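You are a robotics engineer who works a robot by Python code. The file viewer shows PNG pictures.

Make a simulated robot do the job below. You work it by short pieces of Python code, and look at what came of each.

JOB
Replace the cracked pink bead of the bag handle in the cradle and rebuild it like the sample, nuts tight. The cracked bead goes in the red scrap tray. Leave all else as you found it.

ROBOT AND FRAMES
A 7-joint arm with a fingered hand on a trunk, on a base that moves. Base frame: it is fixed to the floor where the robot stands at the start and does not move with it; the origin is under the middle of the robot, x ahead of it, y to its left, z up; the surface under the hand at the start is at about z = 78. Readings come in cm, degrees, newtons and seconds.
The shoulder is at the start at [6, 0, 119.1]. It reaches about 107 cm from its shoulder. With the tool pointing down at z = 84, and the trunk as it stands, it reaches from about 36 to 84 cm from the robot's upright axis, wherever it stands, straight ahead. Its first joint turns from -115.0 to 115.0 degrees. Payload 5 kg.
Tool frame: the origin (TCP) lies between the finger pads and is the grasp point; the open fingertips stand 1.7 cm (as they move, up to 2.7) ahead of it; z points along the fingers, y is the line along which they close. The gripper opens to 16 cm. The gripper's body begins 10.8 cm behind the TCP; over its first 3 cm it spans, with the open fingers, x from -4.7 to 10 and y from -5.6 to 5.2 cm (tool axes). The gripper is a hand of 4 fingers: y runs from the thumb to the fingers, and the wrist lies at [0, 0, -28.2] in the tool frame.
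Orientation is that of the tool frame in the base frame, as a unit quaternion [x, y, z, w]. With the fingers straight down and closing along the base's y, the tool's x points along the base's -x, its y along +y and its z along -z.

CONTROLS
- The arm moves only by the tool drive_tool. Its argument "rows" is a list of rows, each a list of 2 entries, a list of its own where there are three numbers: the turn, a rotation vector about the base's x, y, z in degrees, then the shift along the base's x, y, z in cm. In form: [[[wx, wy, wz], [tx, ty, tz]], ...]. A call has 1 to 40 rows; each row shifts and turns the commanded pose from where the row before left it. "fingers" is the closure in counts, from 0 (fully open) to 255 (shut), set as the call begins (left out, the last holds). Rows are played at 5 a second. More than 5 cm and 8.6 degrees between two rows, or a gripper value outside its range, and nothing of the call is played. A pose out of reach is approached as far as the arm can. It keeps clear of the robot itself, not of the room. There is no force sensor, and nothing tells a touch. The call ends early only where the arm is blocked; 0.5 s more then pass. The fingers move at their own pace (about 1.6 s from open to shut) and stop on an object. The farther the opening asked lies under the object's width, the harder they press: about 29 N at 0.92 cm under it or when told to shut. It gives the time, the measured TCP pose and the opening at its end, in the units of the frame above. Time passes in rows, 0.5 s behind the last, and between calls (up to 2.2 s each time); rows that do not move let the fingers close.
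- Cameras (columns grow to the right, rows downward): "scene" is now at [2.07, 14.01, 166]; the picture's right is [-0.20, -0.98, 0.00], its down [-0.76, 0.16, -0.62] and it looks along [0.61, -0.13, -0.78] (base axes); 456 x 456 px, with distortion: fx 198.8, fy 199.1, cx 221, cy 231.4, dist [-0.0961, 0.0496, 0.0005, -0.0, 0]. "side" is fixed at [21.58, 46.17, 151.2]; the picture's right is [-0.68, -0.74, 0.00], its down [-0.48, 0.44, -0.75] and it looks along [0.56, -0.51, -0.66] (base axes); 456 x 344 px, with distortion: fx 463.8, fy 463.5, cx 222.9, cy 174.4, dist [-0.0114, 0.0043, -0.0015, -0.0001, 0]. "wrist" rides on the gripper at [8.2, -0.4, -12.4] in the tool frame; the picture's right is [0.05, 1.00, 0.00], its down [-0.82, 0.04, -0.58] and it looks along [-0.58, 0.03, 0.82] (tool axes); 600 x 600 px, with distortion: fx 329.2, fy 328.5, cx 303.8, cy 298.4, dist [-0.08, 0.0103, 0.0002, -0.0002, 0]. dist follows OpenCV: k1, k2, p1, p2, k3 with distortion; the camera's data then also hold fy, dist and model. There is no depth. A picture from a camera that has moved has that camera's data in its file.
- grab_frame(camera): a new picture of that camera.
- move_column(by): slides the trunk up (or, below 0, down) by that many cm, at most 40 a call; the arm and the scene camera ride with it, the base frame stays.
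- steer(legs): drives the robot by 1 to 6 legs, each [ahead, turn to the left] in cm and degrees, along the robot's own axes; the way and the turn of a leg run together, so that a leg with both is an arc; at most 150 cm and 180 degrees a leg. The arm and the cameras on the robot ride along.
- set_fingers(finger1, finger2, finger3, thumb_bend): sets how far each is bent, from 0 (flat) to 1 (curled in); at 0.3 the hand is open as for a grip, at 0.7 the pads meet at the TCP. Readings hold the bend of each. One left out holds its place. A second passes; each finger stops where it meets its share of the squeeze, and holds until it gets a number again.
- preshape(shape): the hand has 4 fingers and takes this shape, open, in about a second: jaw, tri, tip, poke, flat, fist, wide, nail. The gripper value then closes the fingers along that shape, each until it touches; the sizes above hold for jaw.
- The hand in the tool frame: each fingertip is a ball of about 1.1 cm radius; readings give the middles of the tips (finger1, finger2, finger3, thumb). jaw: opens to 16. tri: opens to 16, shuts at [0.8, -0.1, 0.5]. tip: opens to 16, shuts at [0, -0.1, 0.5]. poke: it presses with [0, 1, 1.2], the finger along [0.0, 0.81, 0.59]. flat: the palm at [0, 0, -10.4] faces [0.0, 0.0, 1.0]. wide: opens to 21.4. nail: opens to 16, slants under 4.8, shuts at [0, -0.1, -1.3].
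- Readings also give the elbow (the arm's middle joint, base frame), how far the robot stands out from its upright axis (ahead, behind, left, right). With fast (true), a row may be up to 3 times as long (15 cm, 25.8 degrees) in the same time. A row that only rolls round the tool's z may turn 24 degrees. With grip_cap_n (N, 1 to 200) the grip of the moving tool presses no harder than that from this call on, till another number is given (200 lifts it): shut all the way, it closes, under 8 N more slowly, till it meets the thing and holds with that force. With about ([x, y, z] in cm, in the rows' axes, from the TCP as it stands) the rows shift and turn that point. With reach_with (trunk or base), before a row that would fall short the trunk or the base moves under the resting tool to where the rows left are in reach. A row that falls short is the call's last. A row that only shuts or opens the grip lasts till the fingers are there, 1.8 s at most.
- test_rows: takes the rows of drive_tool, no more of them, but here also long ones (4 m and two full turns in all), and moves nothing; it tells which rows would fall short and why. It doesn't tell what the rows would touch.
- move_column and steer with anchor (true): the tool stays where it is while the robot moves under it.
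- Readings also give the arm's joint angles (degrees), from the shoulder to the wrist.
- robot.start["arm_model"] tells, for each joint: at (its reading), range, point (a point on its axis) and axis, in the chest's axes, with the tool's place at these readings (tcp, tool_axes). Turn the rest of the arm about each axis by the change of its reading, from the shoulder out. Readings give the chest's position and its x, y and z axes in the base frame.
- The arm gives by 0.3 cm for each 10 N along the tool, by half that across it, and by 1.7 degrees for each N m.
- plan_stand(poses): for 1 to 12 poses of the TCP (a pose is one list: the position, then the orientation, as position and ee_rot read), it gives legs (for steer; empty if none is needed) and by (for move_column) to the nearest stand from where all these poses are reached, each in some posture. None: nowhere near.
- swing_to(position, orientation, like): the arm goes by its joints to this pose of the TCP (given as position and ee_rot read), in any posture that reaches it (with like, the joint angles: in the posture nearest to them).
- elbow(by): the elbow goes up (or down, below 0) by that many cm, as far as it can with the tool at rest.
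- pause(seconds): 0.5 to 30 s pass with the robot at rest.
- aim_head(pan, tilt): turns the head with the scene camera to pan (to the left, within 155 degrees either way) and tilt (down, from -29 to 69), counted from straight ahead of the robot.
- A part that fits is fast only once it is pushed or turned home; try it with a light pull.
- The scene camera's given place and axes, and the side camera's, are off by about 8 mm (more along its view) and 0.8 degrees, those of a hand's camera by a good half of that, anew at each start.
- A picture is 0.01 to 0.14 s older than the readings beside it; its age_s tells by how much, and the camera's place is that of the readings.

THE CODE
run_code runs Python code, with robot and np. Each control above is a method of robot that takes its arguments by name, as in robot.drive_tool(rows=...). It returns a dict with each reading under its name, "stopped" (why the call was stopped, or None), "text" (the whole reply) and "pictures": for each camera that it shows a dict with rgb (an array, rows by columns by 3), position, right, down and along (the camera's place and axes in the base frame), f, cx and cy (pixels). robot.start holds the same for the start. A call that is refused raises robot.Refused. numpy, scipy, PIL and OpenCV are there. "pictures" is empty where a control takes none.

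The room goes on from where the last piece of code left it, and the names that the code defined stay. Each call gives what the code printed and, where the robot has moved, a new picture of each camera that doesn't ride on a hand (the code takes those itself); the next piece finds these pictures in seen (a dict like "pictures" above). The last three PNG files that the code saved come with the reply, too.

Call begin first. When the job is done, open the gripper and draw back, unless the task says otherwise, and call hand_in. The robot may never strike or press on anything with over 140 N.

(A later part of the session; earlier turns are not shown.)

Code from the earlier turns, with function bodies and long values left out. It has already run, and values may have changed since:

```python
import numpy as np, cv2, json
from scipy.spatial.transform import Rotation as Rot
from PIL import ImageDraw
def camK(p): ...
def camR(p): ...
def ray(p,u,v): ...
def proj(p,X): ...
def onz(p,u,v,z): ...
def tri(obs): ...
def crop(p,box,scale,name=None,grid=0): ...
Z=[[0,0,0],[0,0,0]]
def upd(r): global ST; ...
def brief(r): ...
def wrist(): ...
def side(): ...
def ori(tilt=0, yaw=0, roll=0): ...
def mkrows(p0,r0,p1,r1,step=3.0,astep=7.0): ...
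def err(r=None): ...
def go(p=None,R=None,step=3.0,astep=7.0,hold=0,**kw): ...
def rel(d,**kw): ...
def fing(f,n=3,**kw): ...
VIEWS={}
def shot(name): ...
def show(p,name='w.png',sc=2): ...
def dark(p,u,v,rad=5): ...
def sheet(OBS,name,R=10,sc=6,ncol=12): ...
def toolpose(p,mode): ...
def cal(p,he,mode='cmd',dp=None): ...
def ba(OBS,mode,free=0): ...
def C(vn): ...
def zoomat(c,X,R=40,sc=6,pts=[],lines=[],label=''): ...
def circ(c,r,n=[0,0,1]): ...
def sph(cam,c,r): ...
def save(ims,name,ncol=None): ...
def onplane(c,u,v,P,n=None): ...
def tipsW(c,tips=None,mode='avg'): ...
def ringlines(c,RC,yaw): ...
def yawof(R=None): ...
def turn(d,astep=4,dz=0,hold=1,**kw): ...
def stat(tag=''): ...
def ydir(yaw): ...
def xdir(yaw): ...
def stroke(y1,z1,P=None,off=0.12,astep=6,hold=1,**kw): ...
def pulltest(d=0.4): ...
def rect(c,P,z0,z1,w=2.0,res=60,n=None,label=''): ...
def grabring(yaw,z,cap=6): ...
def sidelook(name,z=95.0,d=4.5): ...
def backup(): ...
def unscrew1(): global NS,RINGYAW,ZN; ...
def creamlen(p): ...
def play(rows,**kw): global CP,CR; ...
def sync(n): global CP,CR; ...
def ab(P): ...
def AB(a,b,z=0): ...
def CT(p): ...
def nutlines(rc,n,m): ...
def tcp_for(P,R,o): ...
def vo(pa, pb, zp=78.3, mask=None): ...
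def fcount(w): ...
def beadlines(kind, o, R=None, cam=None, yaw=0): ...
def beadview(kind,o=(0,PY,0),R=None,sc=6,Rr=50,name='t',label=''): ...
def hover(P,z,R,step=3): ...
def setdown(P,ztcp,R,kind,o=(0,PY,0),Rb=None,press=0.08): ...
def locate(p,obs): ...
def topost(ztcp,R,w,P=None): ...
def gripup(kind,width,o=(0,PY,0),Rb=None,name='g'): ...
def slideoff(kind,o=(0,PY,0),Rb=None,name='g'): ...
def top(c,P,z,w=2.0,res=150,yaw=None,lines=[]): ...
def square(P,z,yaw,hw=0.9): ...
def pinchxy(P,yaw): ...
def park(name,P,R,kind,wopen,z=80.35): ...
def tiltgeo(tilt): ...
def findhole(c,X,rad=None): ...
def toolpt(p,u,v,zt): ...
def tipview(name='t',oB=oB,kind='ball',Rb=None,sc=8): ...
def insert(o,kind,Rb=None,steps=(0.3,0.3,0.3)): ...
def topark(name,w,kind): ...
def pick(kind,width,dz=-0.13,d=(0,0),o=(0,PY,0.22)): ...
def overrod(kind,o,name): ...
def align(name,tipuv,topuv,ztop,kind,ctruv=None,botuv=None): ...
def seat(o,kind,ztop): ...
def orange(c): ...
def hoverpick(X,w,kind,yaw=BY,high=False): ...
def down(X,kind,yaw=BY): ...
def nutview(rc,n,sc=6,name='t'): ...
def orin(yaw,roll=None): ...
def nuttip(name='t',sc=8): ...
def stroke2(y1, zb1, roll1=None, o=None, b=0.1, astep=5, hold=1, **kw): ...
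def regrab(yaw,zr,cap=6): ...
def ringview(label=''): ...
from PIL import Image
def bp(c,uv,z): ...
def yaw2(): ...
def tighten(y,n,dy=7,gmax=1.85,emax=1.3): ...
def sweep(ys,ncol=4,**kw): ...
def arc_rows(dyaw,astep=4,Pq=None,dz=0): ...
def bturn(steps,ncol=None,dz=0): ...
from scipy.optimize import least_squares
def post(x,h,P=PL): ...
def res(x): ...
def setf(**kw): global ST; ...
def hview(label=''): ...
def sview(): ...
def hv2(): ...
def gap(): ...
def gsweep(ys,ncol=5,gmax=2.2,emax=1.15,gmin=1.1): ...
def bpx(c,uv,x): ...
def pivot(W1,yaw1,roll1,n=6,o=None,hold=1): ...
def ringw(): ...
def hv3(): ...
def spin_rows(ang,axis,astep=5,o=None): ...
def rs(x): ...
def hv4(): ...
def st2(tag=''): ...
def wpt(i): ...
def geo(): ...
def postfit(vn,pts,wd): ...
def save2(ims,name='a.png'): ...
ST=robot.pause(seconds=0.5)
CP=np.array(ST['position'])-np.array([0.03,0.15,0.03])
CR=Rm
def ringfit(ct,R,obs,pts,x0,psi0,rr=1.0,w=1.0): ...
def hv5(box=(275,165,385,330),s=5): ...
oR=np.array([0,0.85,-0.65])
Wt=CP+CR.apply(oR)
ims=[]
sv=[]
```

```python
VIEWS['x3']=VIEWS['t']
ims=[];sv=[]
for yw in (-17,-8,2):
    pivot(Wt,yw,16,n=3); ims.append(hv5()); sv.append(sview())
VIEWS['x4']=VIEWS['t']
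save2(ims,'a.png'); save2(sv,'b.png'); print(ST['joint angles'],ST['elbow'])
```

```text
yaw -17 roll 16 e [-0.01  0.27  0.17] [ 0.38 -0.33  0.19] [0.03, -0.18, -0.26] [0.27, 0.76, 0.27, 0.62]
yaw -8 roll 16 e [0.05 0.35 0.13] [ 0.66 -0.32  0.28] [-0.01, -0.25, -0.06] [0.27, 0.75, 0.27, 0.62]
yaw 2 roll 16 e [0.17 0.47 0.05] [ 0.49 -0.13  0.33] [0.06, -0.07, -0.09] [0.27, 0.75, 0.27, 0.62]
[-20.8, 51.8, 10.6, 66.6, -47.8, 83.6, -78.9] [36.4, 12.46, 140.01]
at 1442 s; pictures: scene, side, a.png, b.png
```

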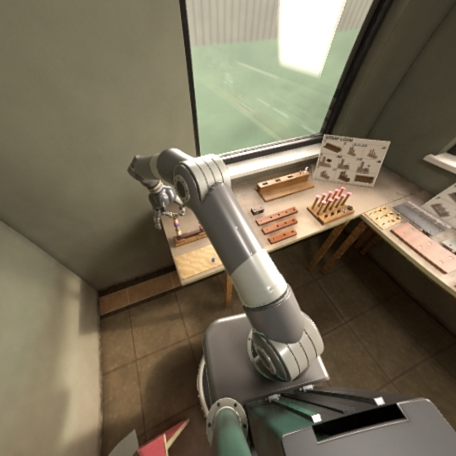

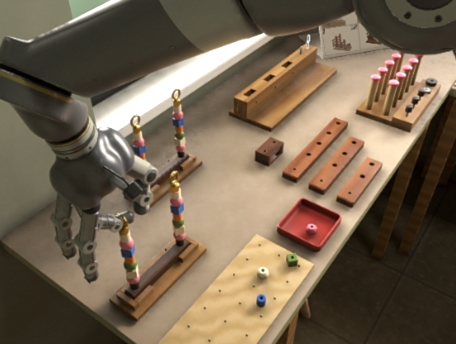

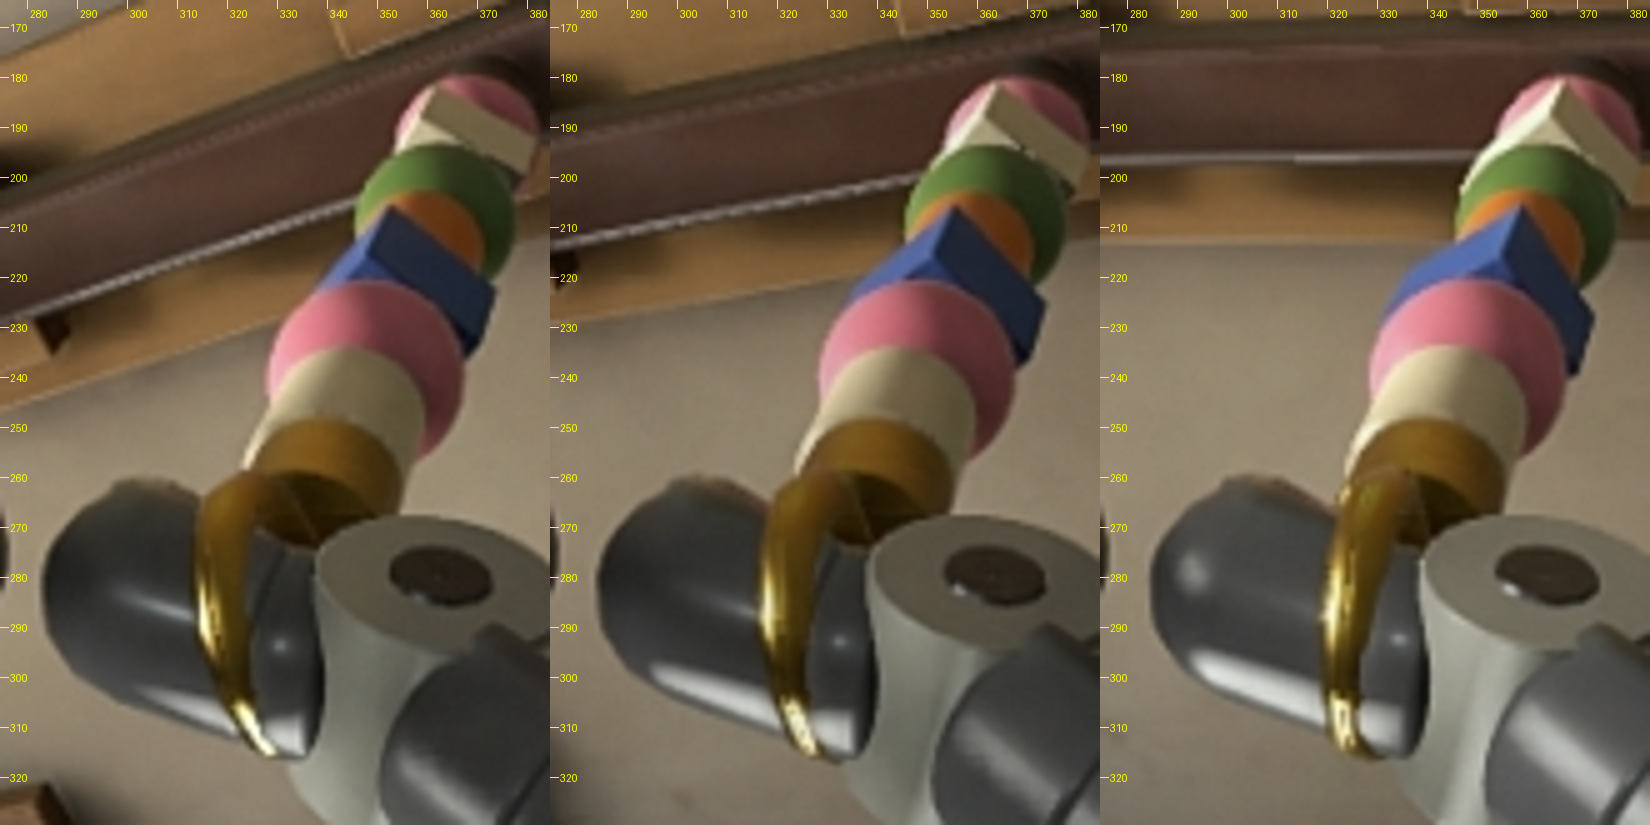

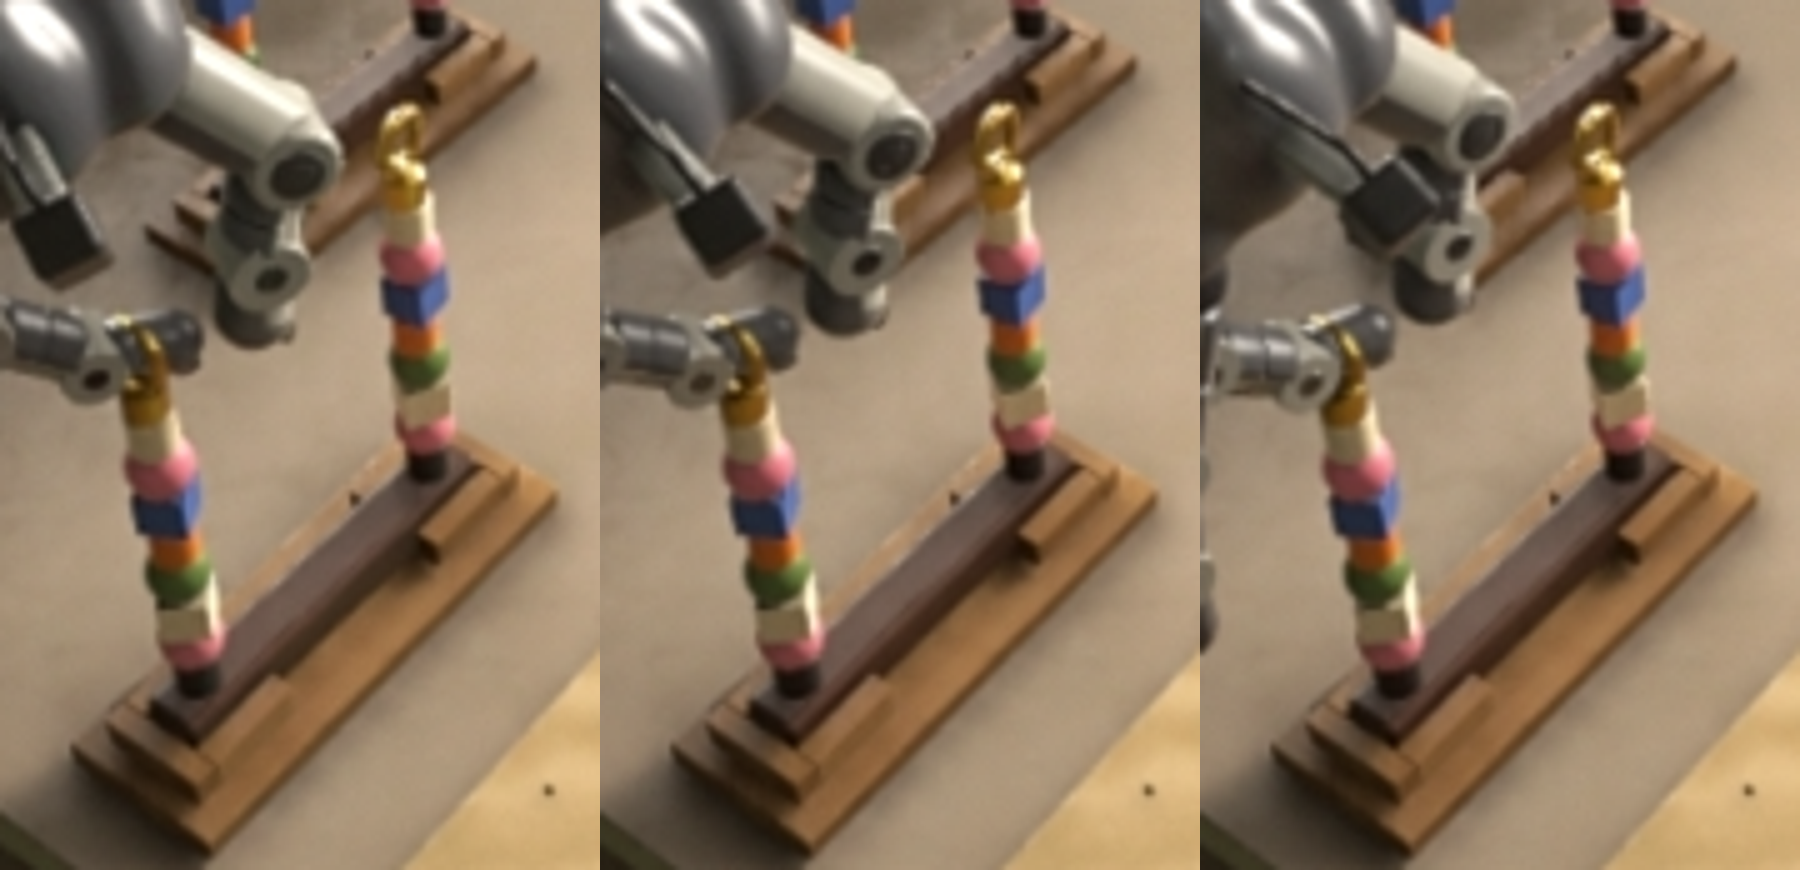

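```python
ct=CT(VIEWS['x4'])
for x_ in (1.0,1.2,1.4): print('DIP',np.round(bpx(ct,(364,280),x_),2))
print('ball',np.round(bpx(ct,(306,281),0),2),ST['fingertips'][1])
x,r,(d_,Q)=ringfit(ct,CR,{5.17:(348,240),10.6:(361.5,209.5),14.3:(368,194),1.6:(339,266)},[(332,263),(326,275),(324,288),(323.5,302),(325,312)],[0.01,0.9,-0.6],10,w=30,rr=1.08)
print(np.round(x,2),np.round(r,1),'world',CP+CR.apply(x[:3]))
im=crop(VIEWS['x4'],(275,165,385,330),7); dr=ImageDraw.Draw(im)
for u,v in proj(ct,Q[::6]): X,Y=(u+.5-275)*7,(v+.5-165)*7; dr.ellipse([X-2,Y-2,X+2,Y+2],fill='red')
im.save('a.png')
AX=ydir(2)
print(robot.test_rows(rows=spin_rows(-80,AX))['text'])
```

```text
DIP [ 1.    2.28 -1.38]
DIP [ 1.2  2.2 -1.7]
DIP [ 1.4   2.13 -2.02]
ball [ 0.   -0.07 -0.11] [0.06, -0.07, -0.09]
[ 0.01  0.98 -0.48  7.6   0.   -0.  ] [ 0.7 -0.1  0.2 -0.5  0.  -0.1 -2.7  3.4  0.3  0.2  0.2  0.2  2.2  0.1 -0.   0.3] world [68.23 24.24 98.25]
every row is in reach
fingertips at the last pose, as now bent (base frame): [[70.8, 32.6, 95.1], [68.6, 23.4, 98.6], [71.7, 32.7, 101.0], [68.5, 20.7, 98.6]]
at 1442 s; pictures: scene, side, a.png
```

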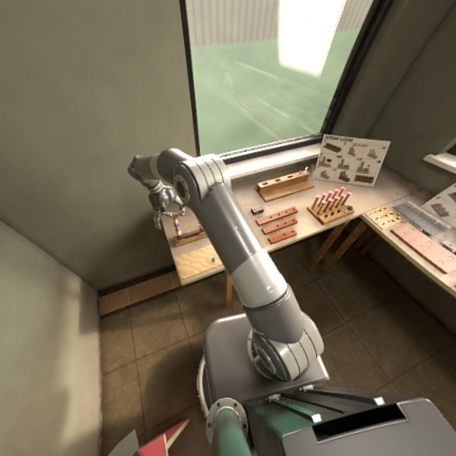

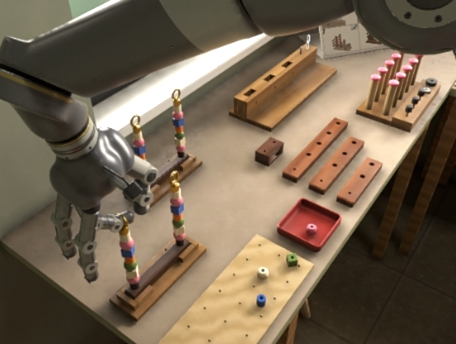

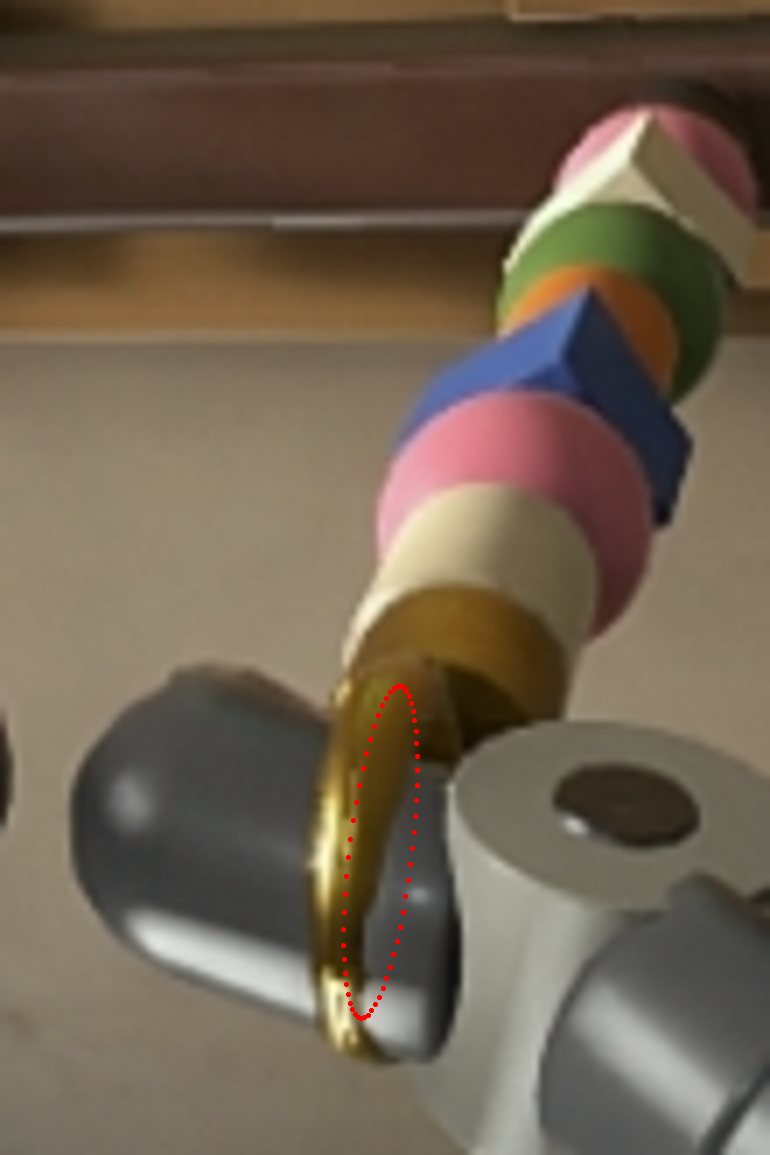

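```python
def Rf(phi,psi,roll): return Rot.from_rotvec(-phi*ydir(psi),degrees=True)*orin(psi,roll)
FS=[0,2,16]
def fmove(phi,psi,roll,W1=None,o1=None,astep=3.0,hold=1):
    global FS,oR
    a=np.array(FS,float); b=np.array([phi,psi,roll],float); o0=oR.copy(); o1=o0 if o1 is None else np.array(o1,float)
    W0=CP+CR.apply(o0); W1=W0 if W1 is None else np.array(W1,float)
    n=int(max(2,np.ceil(np.linalg.norm(b-a)/astep),np.ceil(np.linalg.norm(o1-o0)/0.12),np.ceil(np.linalg.norm(W1-W0)/0.12))); rows=[]; p=CP.copy(); R=CR
    for i in range(1,n+1):
        s=i/n; Rn=Rf(*(a+(b-a)*s)); q=W0+(W1-W0)*s-Rn.apply(o0+(o1-o0)*s)
        rows.append([(Rn*R.inv()).as_rotvec(degrees=True).tolist(),(q-p).tolist()]); p=q; R=Rn
    play(rows+[Z]*hold); FS=list(b); oR=o1; e=err()
    print(FS,'e',np.round(e[0],2),np.round(e[1],2),ST['fingertips'][0],ST['fingertips'][1],ST['bend'],ST['elbow'])
def hv6():
    shot('t'); return np.array(crop(VIEWS['t'],(275,150,425,335),4,grid=10))
setf(finger2=0.75,thumb_bend=0.54)
oR=np.array([0,0.92,-0.58]); Wt=CP+CR.apply(oR); print(Wt)
ims=[];sv=[]
for ph,ps,rl in ((8,2,26),(24,2,28),(40,2,28)):
    fmove(ph,ps,rl,Wt); ims.append(hv6()); sv.append(sview())
    if np.abs(err()[1]).max()>1.6 or np.abs(err()[0]).max()>0.6: print('guard'); break
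save2(ims,'a.png'); save2(sv,'b.png'); print(ST['joint angles'])
```

```text
{'finger2': 0.75, 'thumb_bend': 0.54} [0.27, 0.74, 0.27, 0.54] [[0.01, 0.32, -0.19], [-3.03, 9.52, 0.34], [-0.03, -4.42, 0.47]] None
[68.24 24.21 98.36]
[np.float64(8.0), np.float64(2.0), np.float64(26.0)] e [0.12 0.23 0.03] [ 0.83 -0.04  0.39] [3.09, 9.43, 0.55] [-0.06, 0.22, -0.21] [0.27, 0.74, 0.27, 0.54] [34.54, 15.62, 140.74]
[np.float64(24.0), np.float64(2.0), np.float64(28.0)] e [0.01 0.51 0.25] [0.88 0.18 0.47] [3.09, 9.43, 0.55] [-0.05, 0.31, -0.02] [0.27, 0.74, 0.27, 0.54] [30.84, 17.34, 143.74]
[np.float64(40.0), np.float64(2.0), np.float64(28.0)] e [-0.04  0.39  0.13] [ 0.53 -0.26  0.74] [3.09, 9.43, 0.55] [-0.05, 0.31, -0.02] [0.27, 0.74, 0.27, 0.54] [27.59, 20.29, 144.36]
[-44.1, 43.5, -8.2, 96.1, -76.4, 53.9, -10.2]
at 1448 s; pictures: scene, side, a.png, b.png
```

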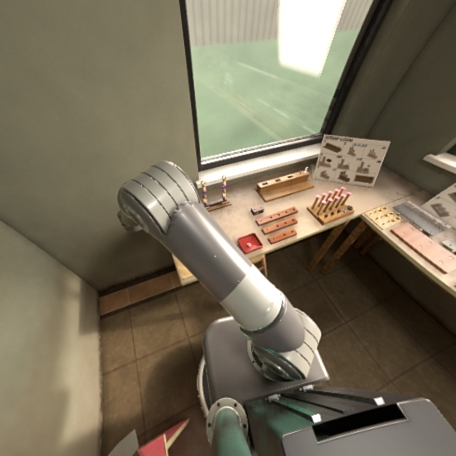

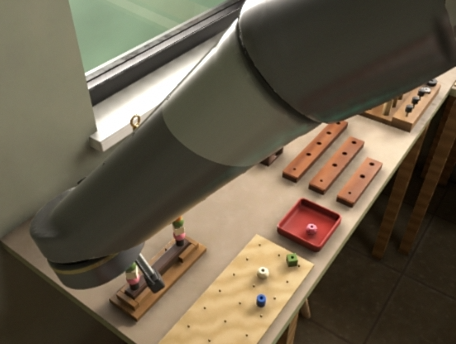

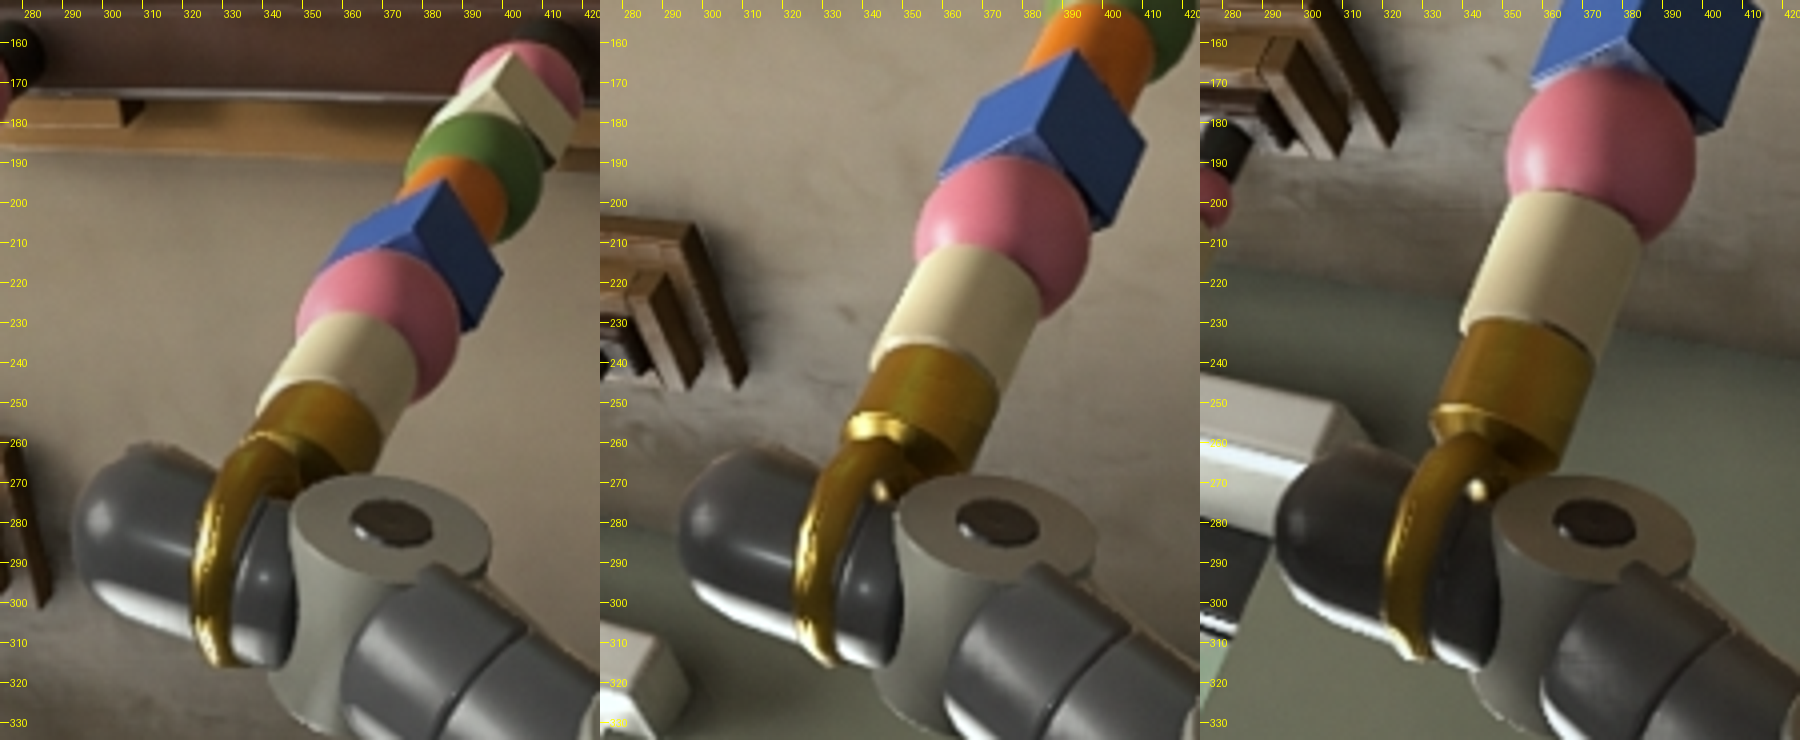

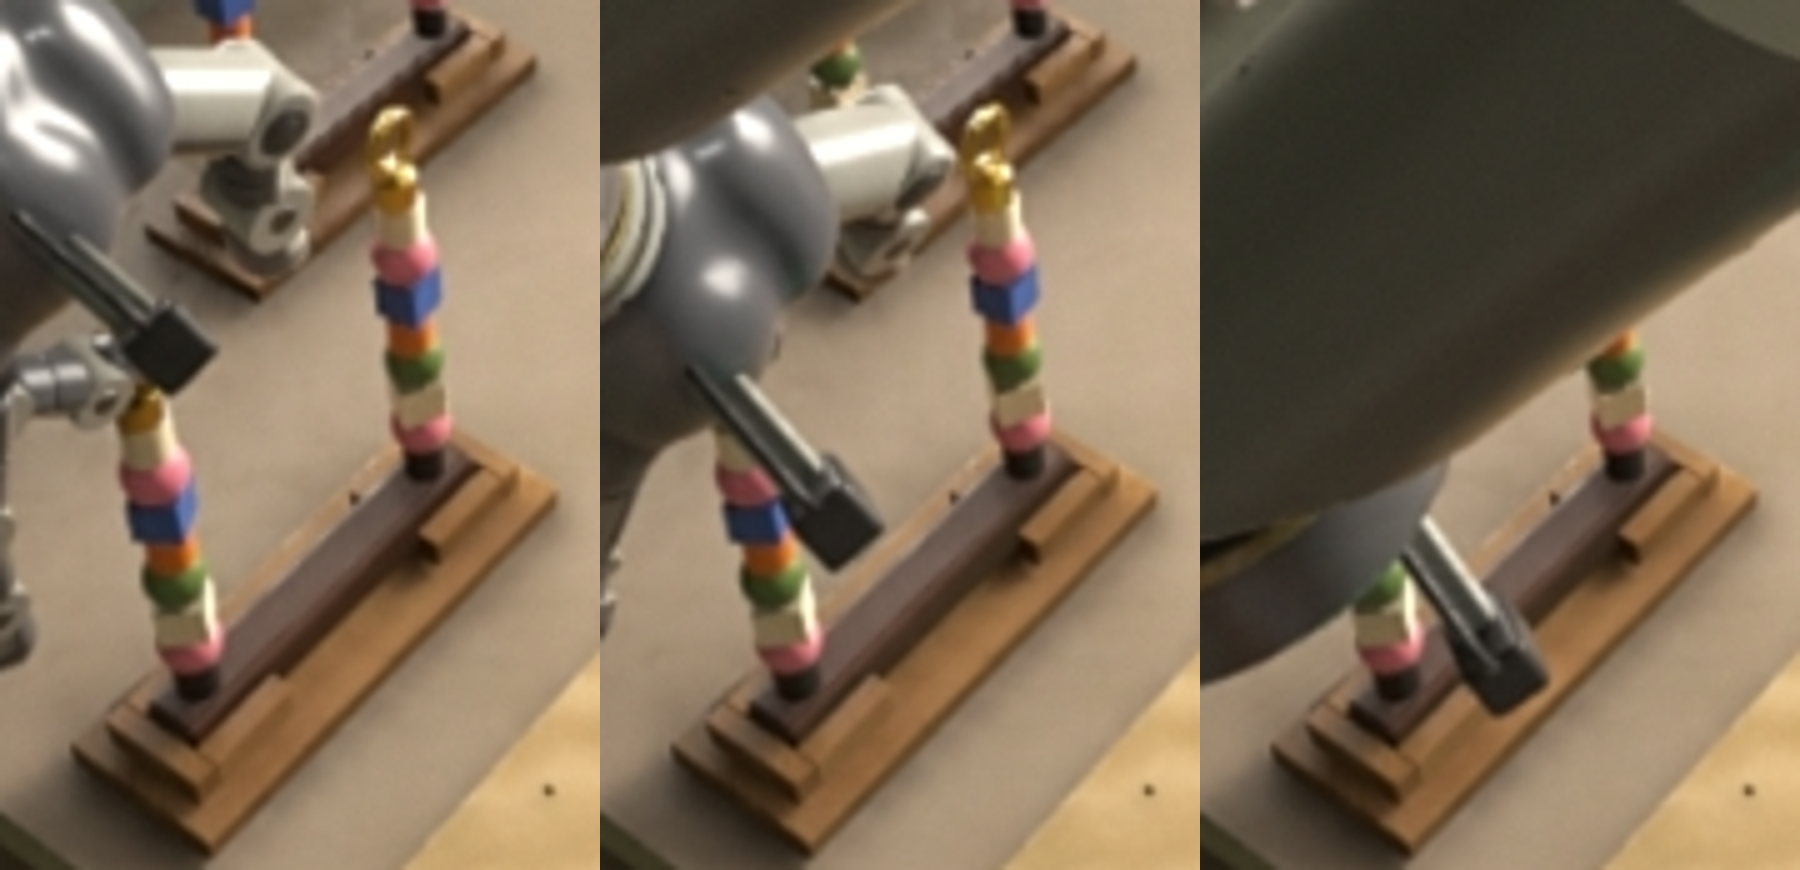

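```python
oR=np.array([0,1.33,-0.6]); Wt=np.array([68.22,24.27,98.33]); print(CP+CR.apply(oR))
ims=[]
fmove(54,2,28,Wt); ims.append(hv6())
play([Z]*1,grip_cap_n=200)
ST=robot.set_fingers(finger1=0.46); ST=robot.pause(seconds=2.0); st2(); ims.append(hv6())
ST=robot.set_fingers(finger1=0.52); ST=robot.pause(seconds=0.8); st2(); ims.append(hv6())
save2(ims,'a.png'); Image.fromarray(VIEWS['t']['rgb']).rotate(180).resize((1000,1000),Image.BICUBIC).save('b.png'); print(ST['joint angles'])
```

```text
[68.34 24.59 98.23]
[np.float64(54.0), np.float64(2.0), np.float64(28.0)] e [0.14 0.29 0.17] [0.37 0.05 0.8 ] [3.09, 9.43, 0.55] [-0.05, 0.31, -0.02] [0.27, 0.74, 0.27, 0.54] [25.61, 22.92, 143.72]
 [0.12 0.29 0.16] [0.32 0.04 0.65] [3.0, 5.87, 0.64] [-0.05, 0.31, -0.02] [0.46, 0.74, 0.27, 0.54]
 [0.12 0.29 0.16] [0.32 0.04 0.65] [3.0, 4.64, 0.63] [-0.05, 0.31, -0.02] [0.52, 0.74, 0.27, 0.54]
[-51.9, 45.4, -14.6, 102.7, -93.2, 53.3, 16.5]
at 1454 s; pictures: scene, side, a.png, b.png
```

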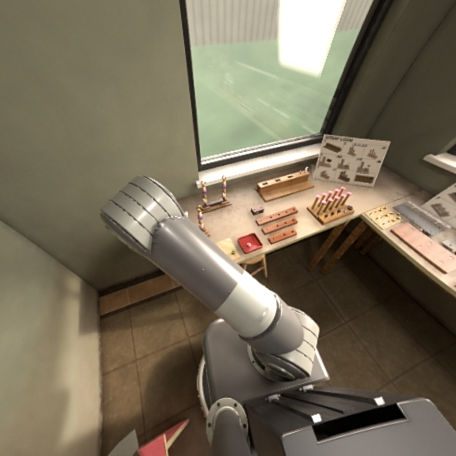

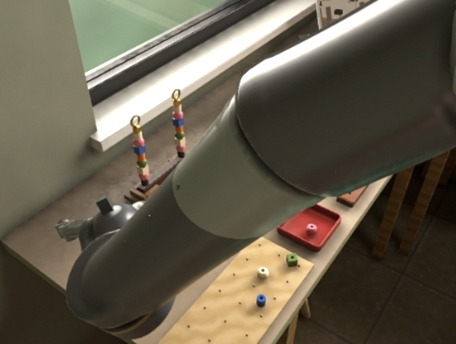

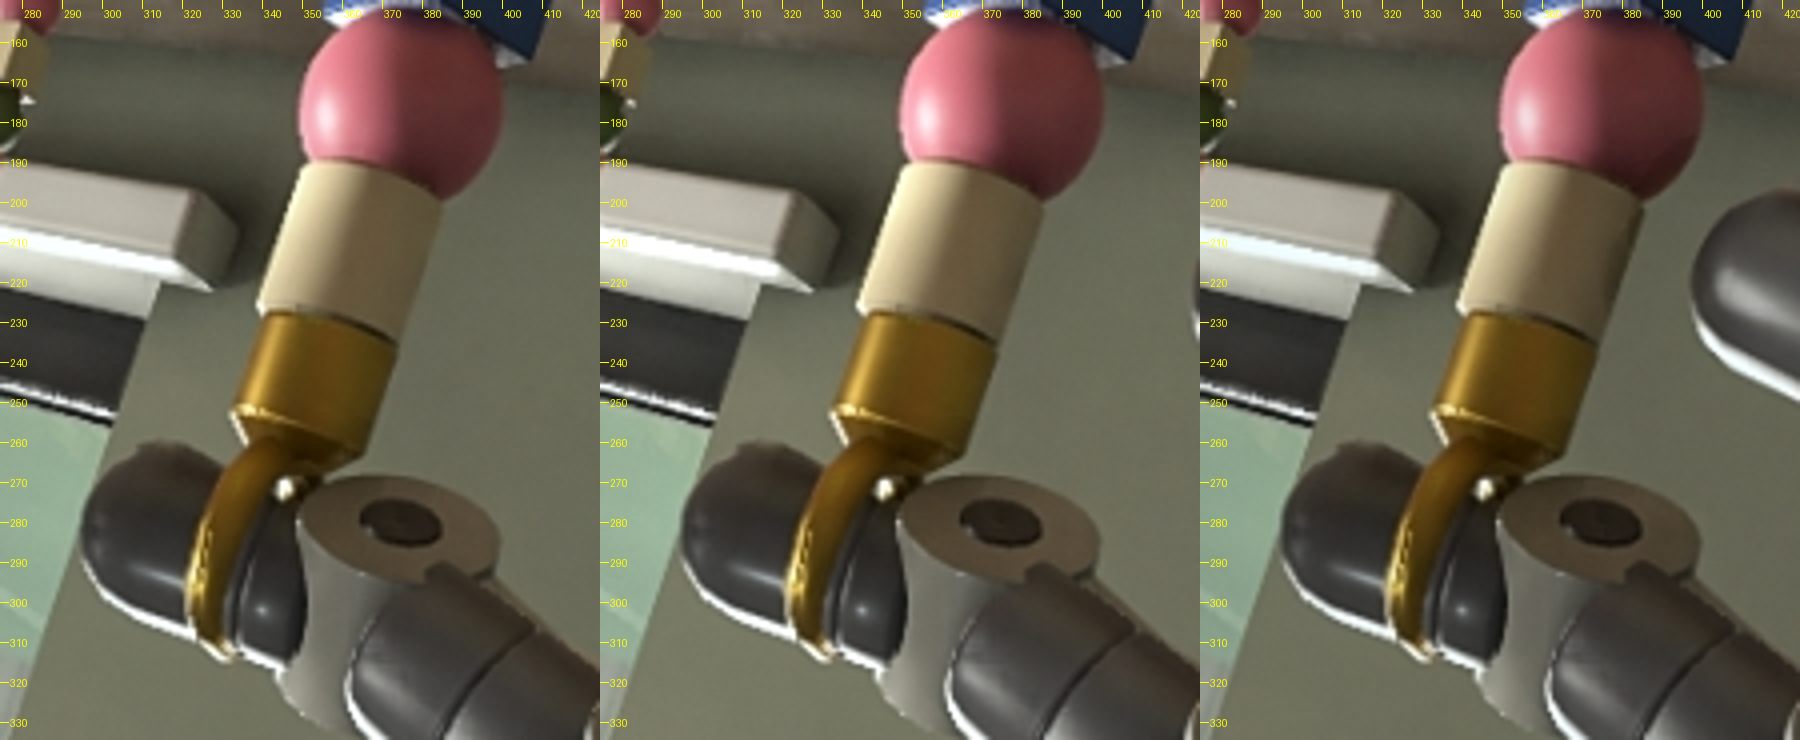

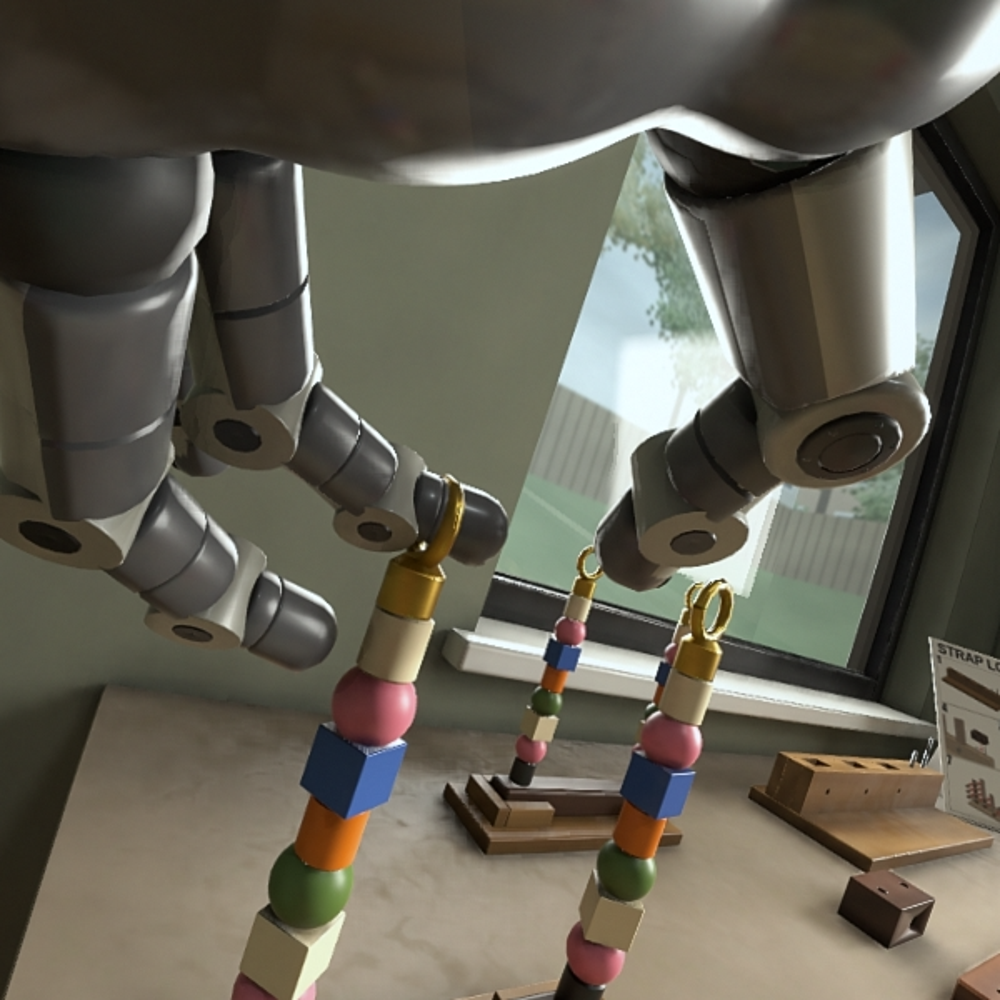

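```python
uT=np.array([0,-np.cos(np.radians(30)),np.sin(np.radians(30))]); oR0=oR.copy()
def pinkc(p,guess):
    im=p['rgb'].astype(float); r,g,b=im[...,0],im[...,1],im[...,2]
    m=((r>1.3*g)&(b>0.95*g)&(r>60)).astype(np.uint8)
    n,l,st,ce=cv2.connectedComponentsWithStats(m)
    c=[i for i in range(1,n) if st[i,4]>400]; i=min(c,key=lambda i:np.linalg.norm(ce[i]-guess))
    ys,xs=np.nonzero(l==i); (cx,cy),rr=cv2.minEnclosingCircle(np.c_[xs,ys].astype(np.float32)); return np.array([cx,cy]),rr
def ringpos(tag=''):
    p=VIEWS['t']; ct=CT(p); dn=p['cr'].inv().apply([0,0,-1]); uv,rr=pinkc(p,proj(ct,oR+5.17*dn)[0])
    f=least_squares(lambda x:proj(ct,np.array([0,x[0],x[1]])+5.17*dn)[0]-uv,oR[1:]); o=np.array([0,*f.x]); b=np.array(ST['fingertips'][1])
    print(tag,'pink',np.round(uv,1),round(rr,1),'ring',np.round(o,2),'ahead of ball %.2f'%((o-b)@uT),'world',np.round(p['cp']+p['cr'].apply(o),2)); return o
ringpos()
ims=[]
ST=robot.set_fingers(finger1=0.552); st2(); ims.append(hv6()); ringpos()
for b,s,ph in ((0.568,0.28,55),(0.584,0.56,57)):
    fmove(ph,2,28,Wt,o1=oR0+s*uT,hold=0)
    ST=robot.set_fingers(finger1=b); st2(); ims.append(hv6()); ringpos()
    if np.abs(err()[1]).max()>1.6 or np.abs(err()[0]).max()>0.7: print('guard'); break
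save2(ims,'a.png')
```

```text
pink [375. 175.] 25.9 ring [0.   1.52 0.18] ahead of ball -0.95 world [68.85 24.09 97.88]
 [0.12 0.29 0.16] [0.32 0.04 0.65] [2.98, 4.03, 0.59] [-0.05, 0.31, -0.02] [0.55, 0.74, 0.27, 0.54]
 pink [373.  173.5] 25.0 ring [0.   1.47 0.43] ahead of ball -0.78 world [69.01 23.93 97.76]
[np.float64(55.0), np.float64(2.0), np.float64(28.0)] e [-0.03  0.43  0.17] [ 0.37 -0.08  0.7 ] [2.98, 4.03, 0.59] [-0.05, 0.31, -0.02] [0.55, 0.74, 0.27, 0.54] [25.16, 23.46, 143.37]
 [-0.01  0.45  0.18] [ 0.27 -0.07  0.64] [2.99, 3.93, 0.63] [-0.05, 0.31, -0.02] [0.56, 0.74, 0.27, 0.54]
 pink [372.  172.8] 25.4 ring [0.   1.43 0.4 ] ahead of ball -0.76 world [68.98 24.19 97.8 ]
[np.float64(57.0), np.float64(2.0), np.float64(28.0)] e [0.02 0.4  0.22] [0.09 0.23 0.73] [2.99, 3.93, 0.63] [-0.05, 0.31, -0.02] [0.56, 0.74, 0.27, 0.54] [25.12, 24.02, 143.18]
 [0.02 0.4  0.22] [0.13 0.1  0.65] [3.0, 3.41, 0.58] [-0.05, 0.31, -0.02] [0.58, 0.74, 0.27, 0.54]
 pink [362.9 171.3] 25.3 ring [0.   1.02 0.3 ] ahead of ball -0.45 world [68.76 24.15 97.99]
at 1459 s; pictures: scene, side, a.png
```

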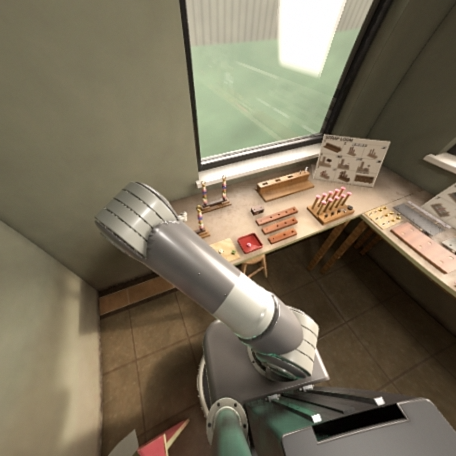

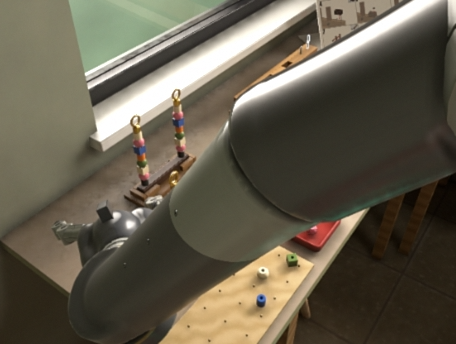

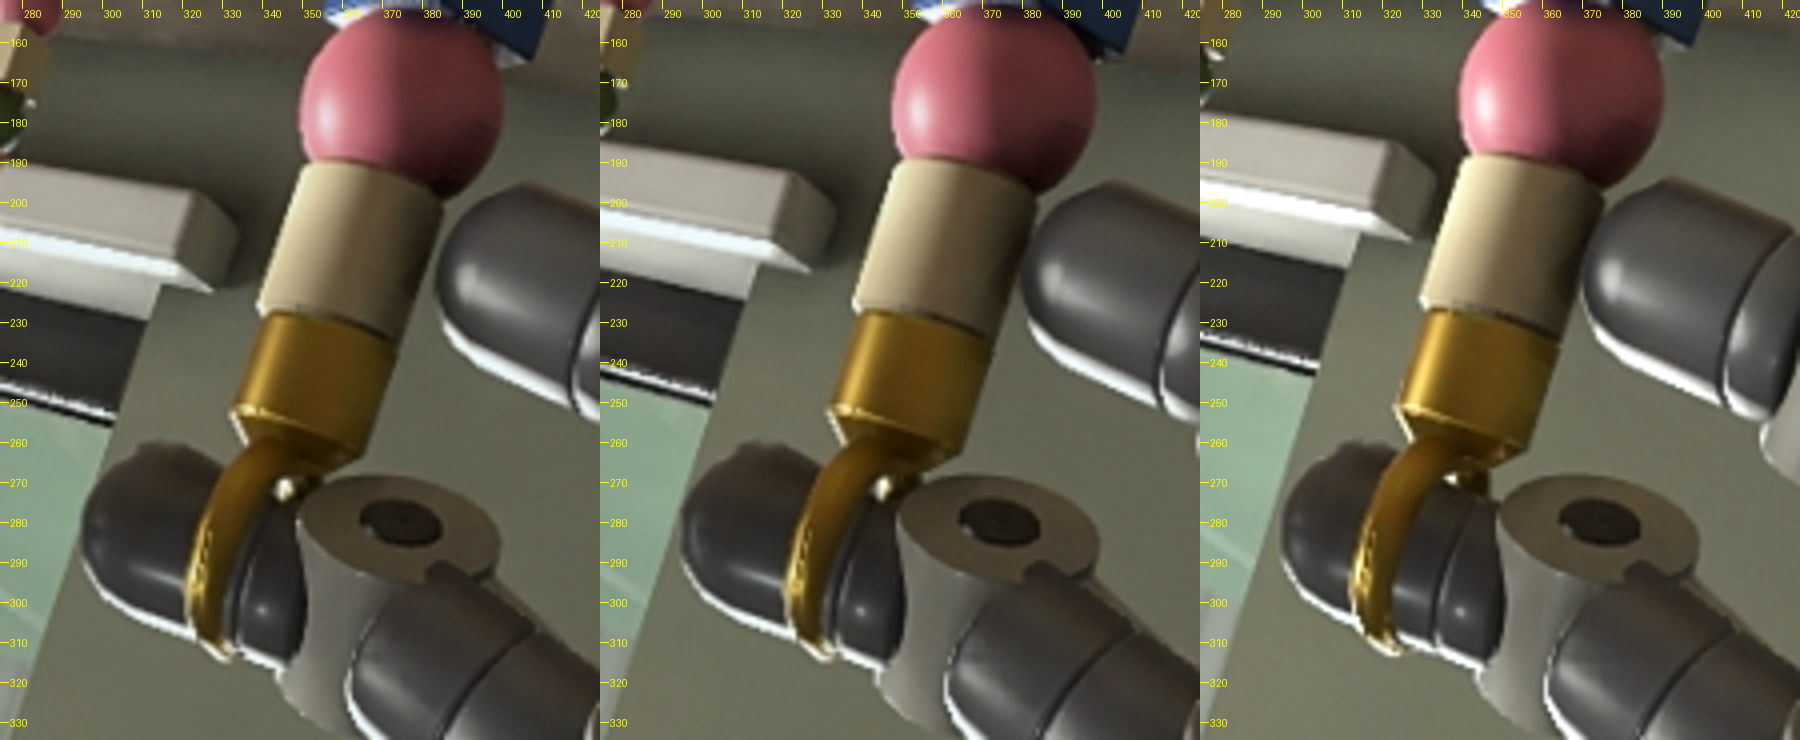

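```python
ims=[]
for b,s,ph in ((0.602,0.85,59),(0.620,1.2,61),(0.638,1.55,63)):
    fmove(ph,2,28,Wt,o1=oR0+s*uT,hold=0)
    ST=robot.set_fingers(finger1=b); st2(); ims.append(hv6()); ringpos()
    if np.abs(err()[1]).max()>1.6 or np.abs(err()[0]).max()>0.7: print('guard'); break
save2(ims,'a.png'); Image.fromarray(VIEWS['t']['rgb']).rotate(180).resize((1000,1000),Image.BICUBIC).save('b.png')
```

```text
[np.float64(59.0), np.float64(2.0), np.float64(28.0)] e [0.09 0.44 0.1 ] [ 0.05 -0.03  0.89] [3.0, 3.41, 0.58] [-0.05, 0.31, -0.02] [0.58, 0.74, 0.27, 0.54] [24.67, 24.78, 142.21]
 [0.06 0.44 0.03] [-0.06  0.16  0.92] [3.05, 3.14, 0.64] [-0.05, 0.31, -0.02] [0.6, 0.74, 0.27, 0.54]
 pink [354. 168.] 25.1 ring [0.   0.67 0.54] ahead of ball -0.03 world [68.8  24.02 97.98]
[np.float64(61.0), np.float64(2.0), np.float64(28.0)] e [0.2  0.2  0.12] [0.18 0.02 0.8 ] [3.05, 3.14, 0.64] [-0.05, 0.31, -0.02] [0.6, 0.74, 0.27, 0.54] [24.67, 25.4, 142.14]
 [0.22 0.15 0.12] [ 0.03 -0.09  1.01] [3.0, 2.69, 0.57] [-0.05, 0.19, -0.19] [0.62, 0.75, 0.27, 0.54]
 pink [348.1 169.3] 25.0 ring [0.   0.39 0.02] ahead of ball -0.07 world [68.27 24.35 98.3 ]
[np.float64(63.0), np.float64(2.0), np.float64(28.0)] e [0.11 0.4  0.11] [0.14 0.14 1.01] [3.0, 2.69, 0.57] [0.0, 0.14, -0.17] [0.62, 0.75, 0.27, 0.54] [24.29, 25.97, 141.5]
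 [0.15 0.22 0.05] [-0.14  0.03  0.99] [2.97, 2.51, 0.54] [0.08, 0.01, -0.25] [0.63, 0.75, 0.27, 0.54]
 pink [341.3 167.9] 25.1 ring [ 0.    0.14 -0.02] ahead of ball 0.01 world [68.12 24.49 98.38]
at 1466 s; pictures: scene, side, a.png, b.png
```

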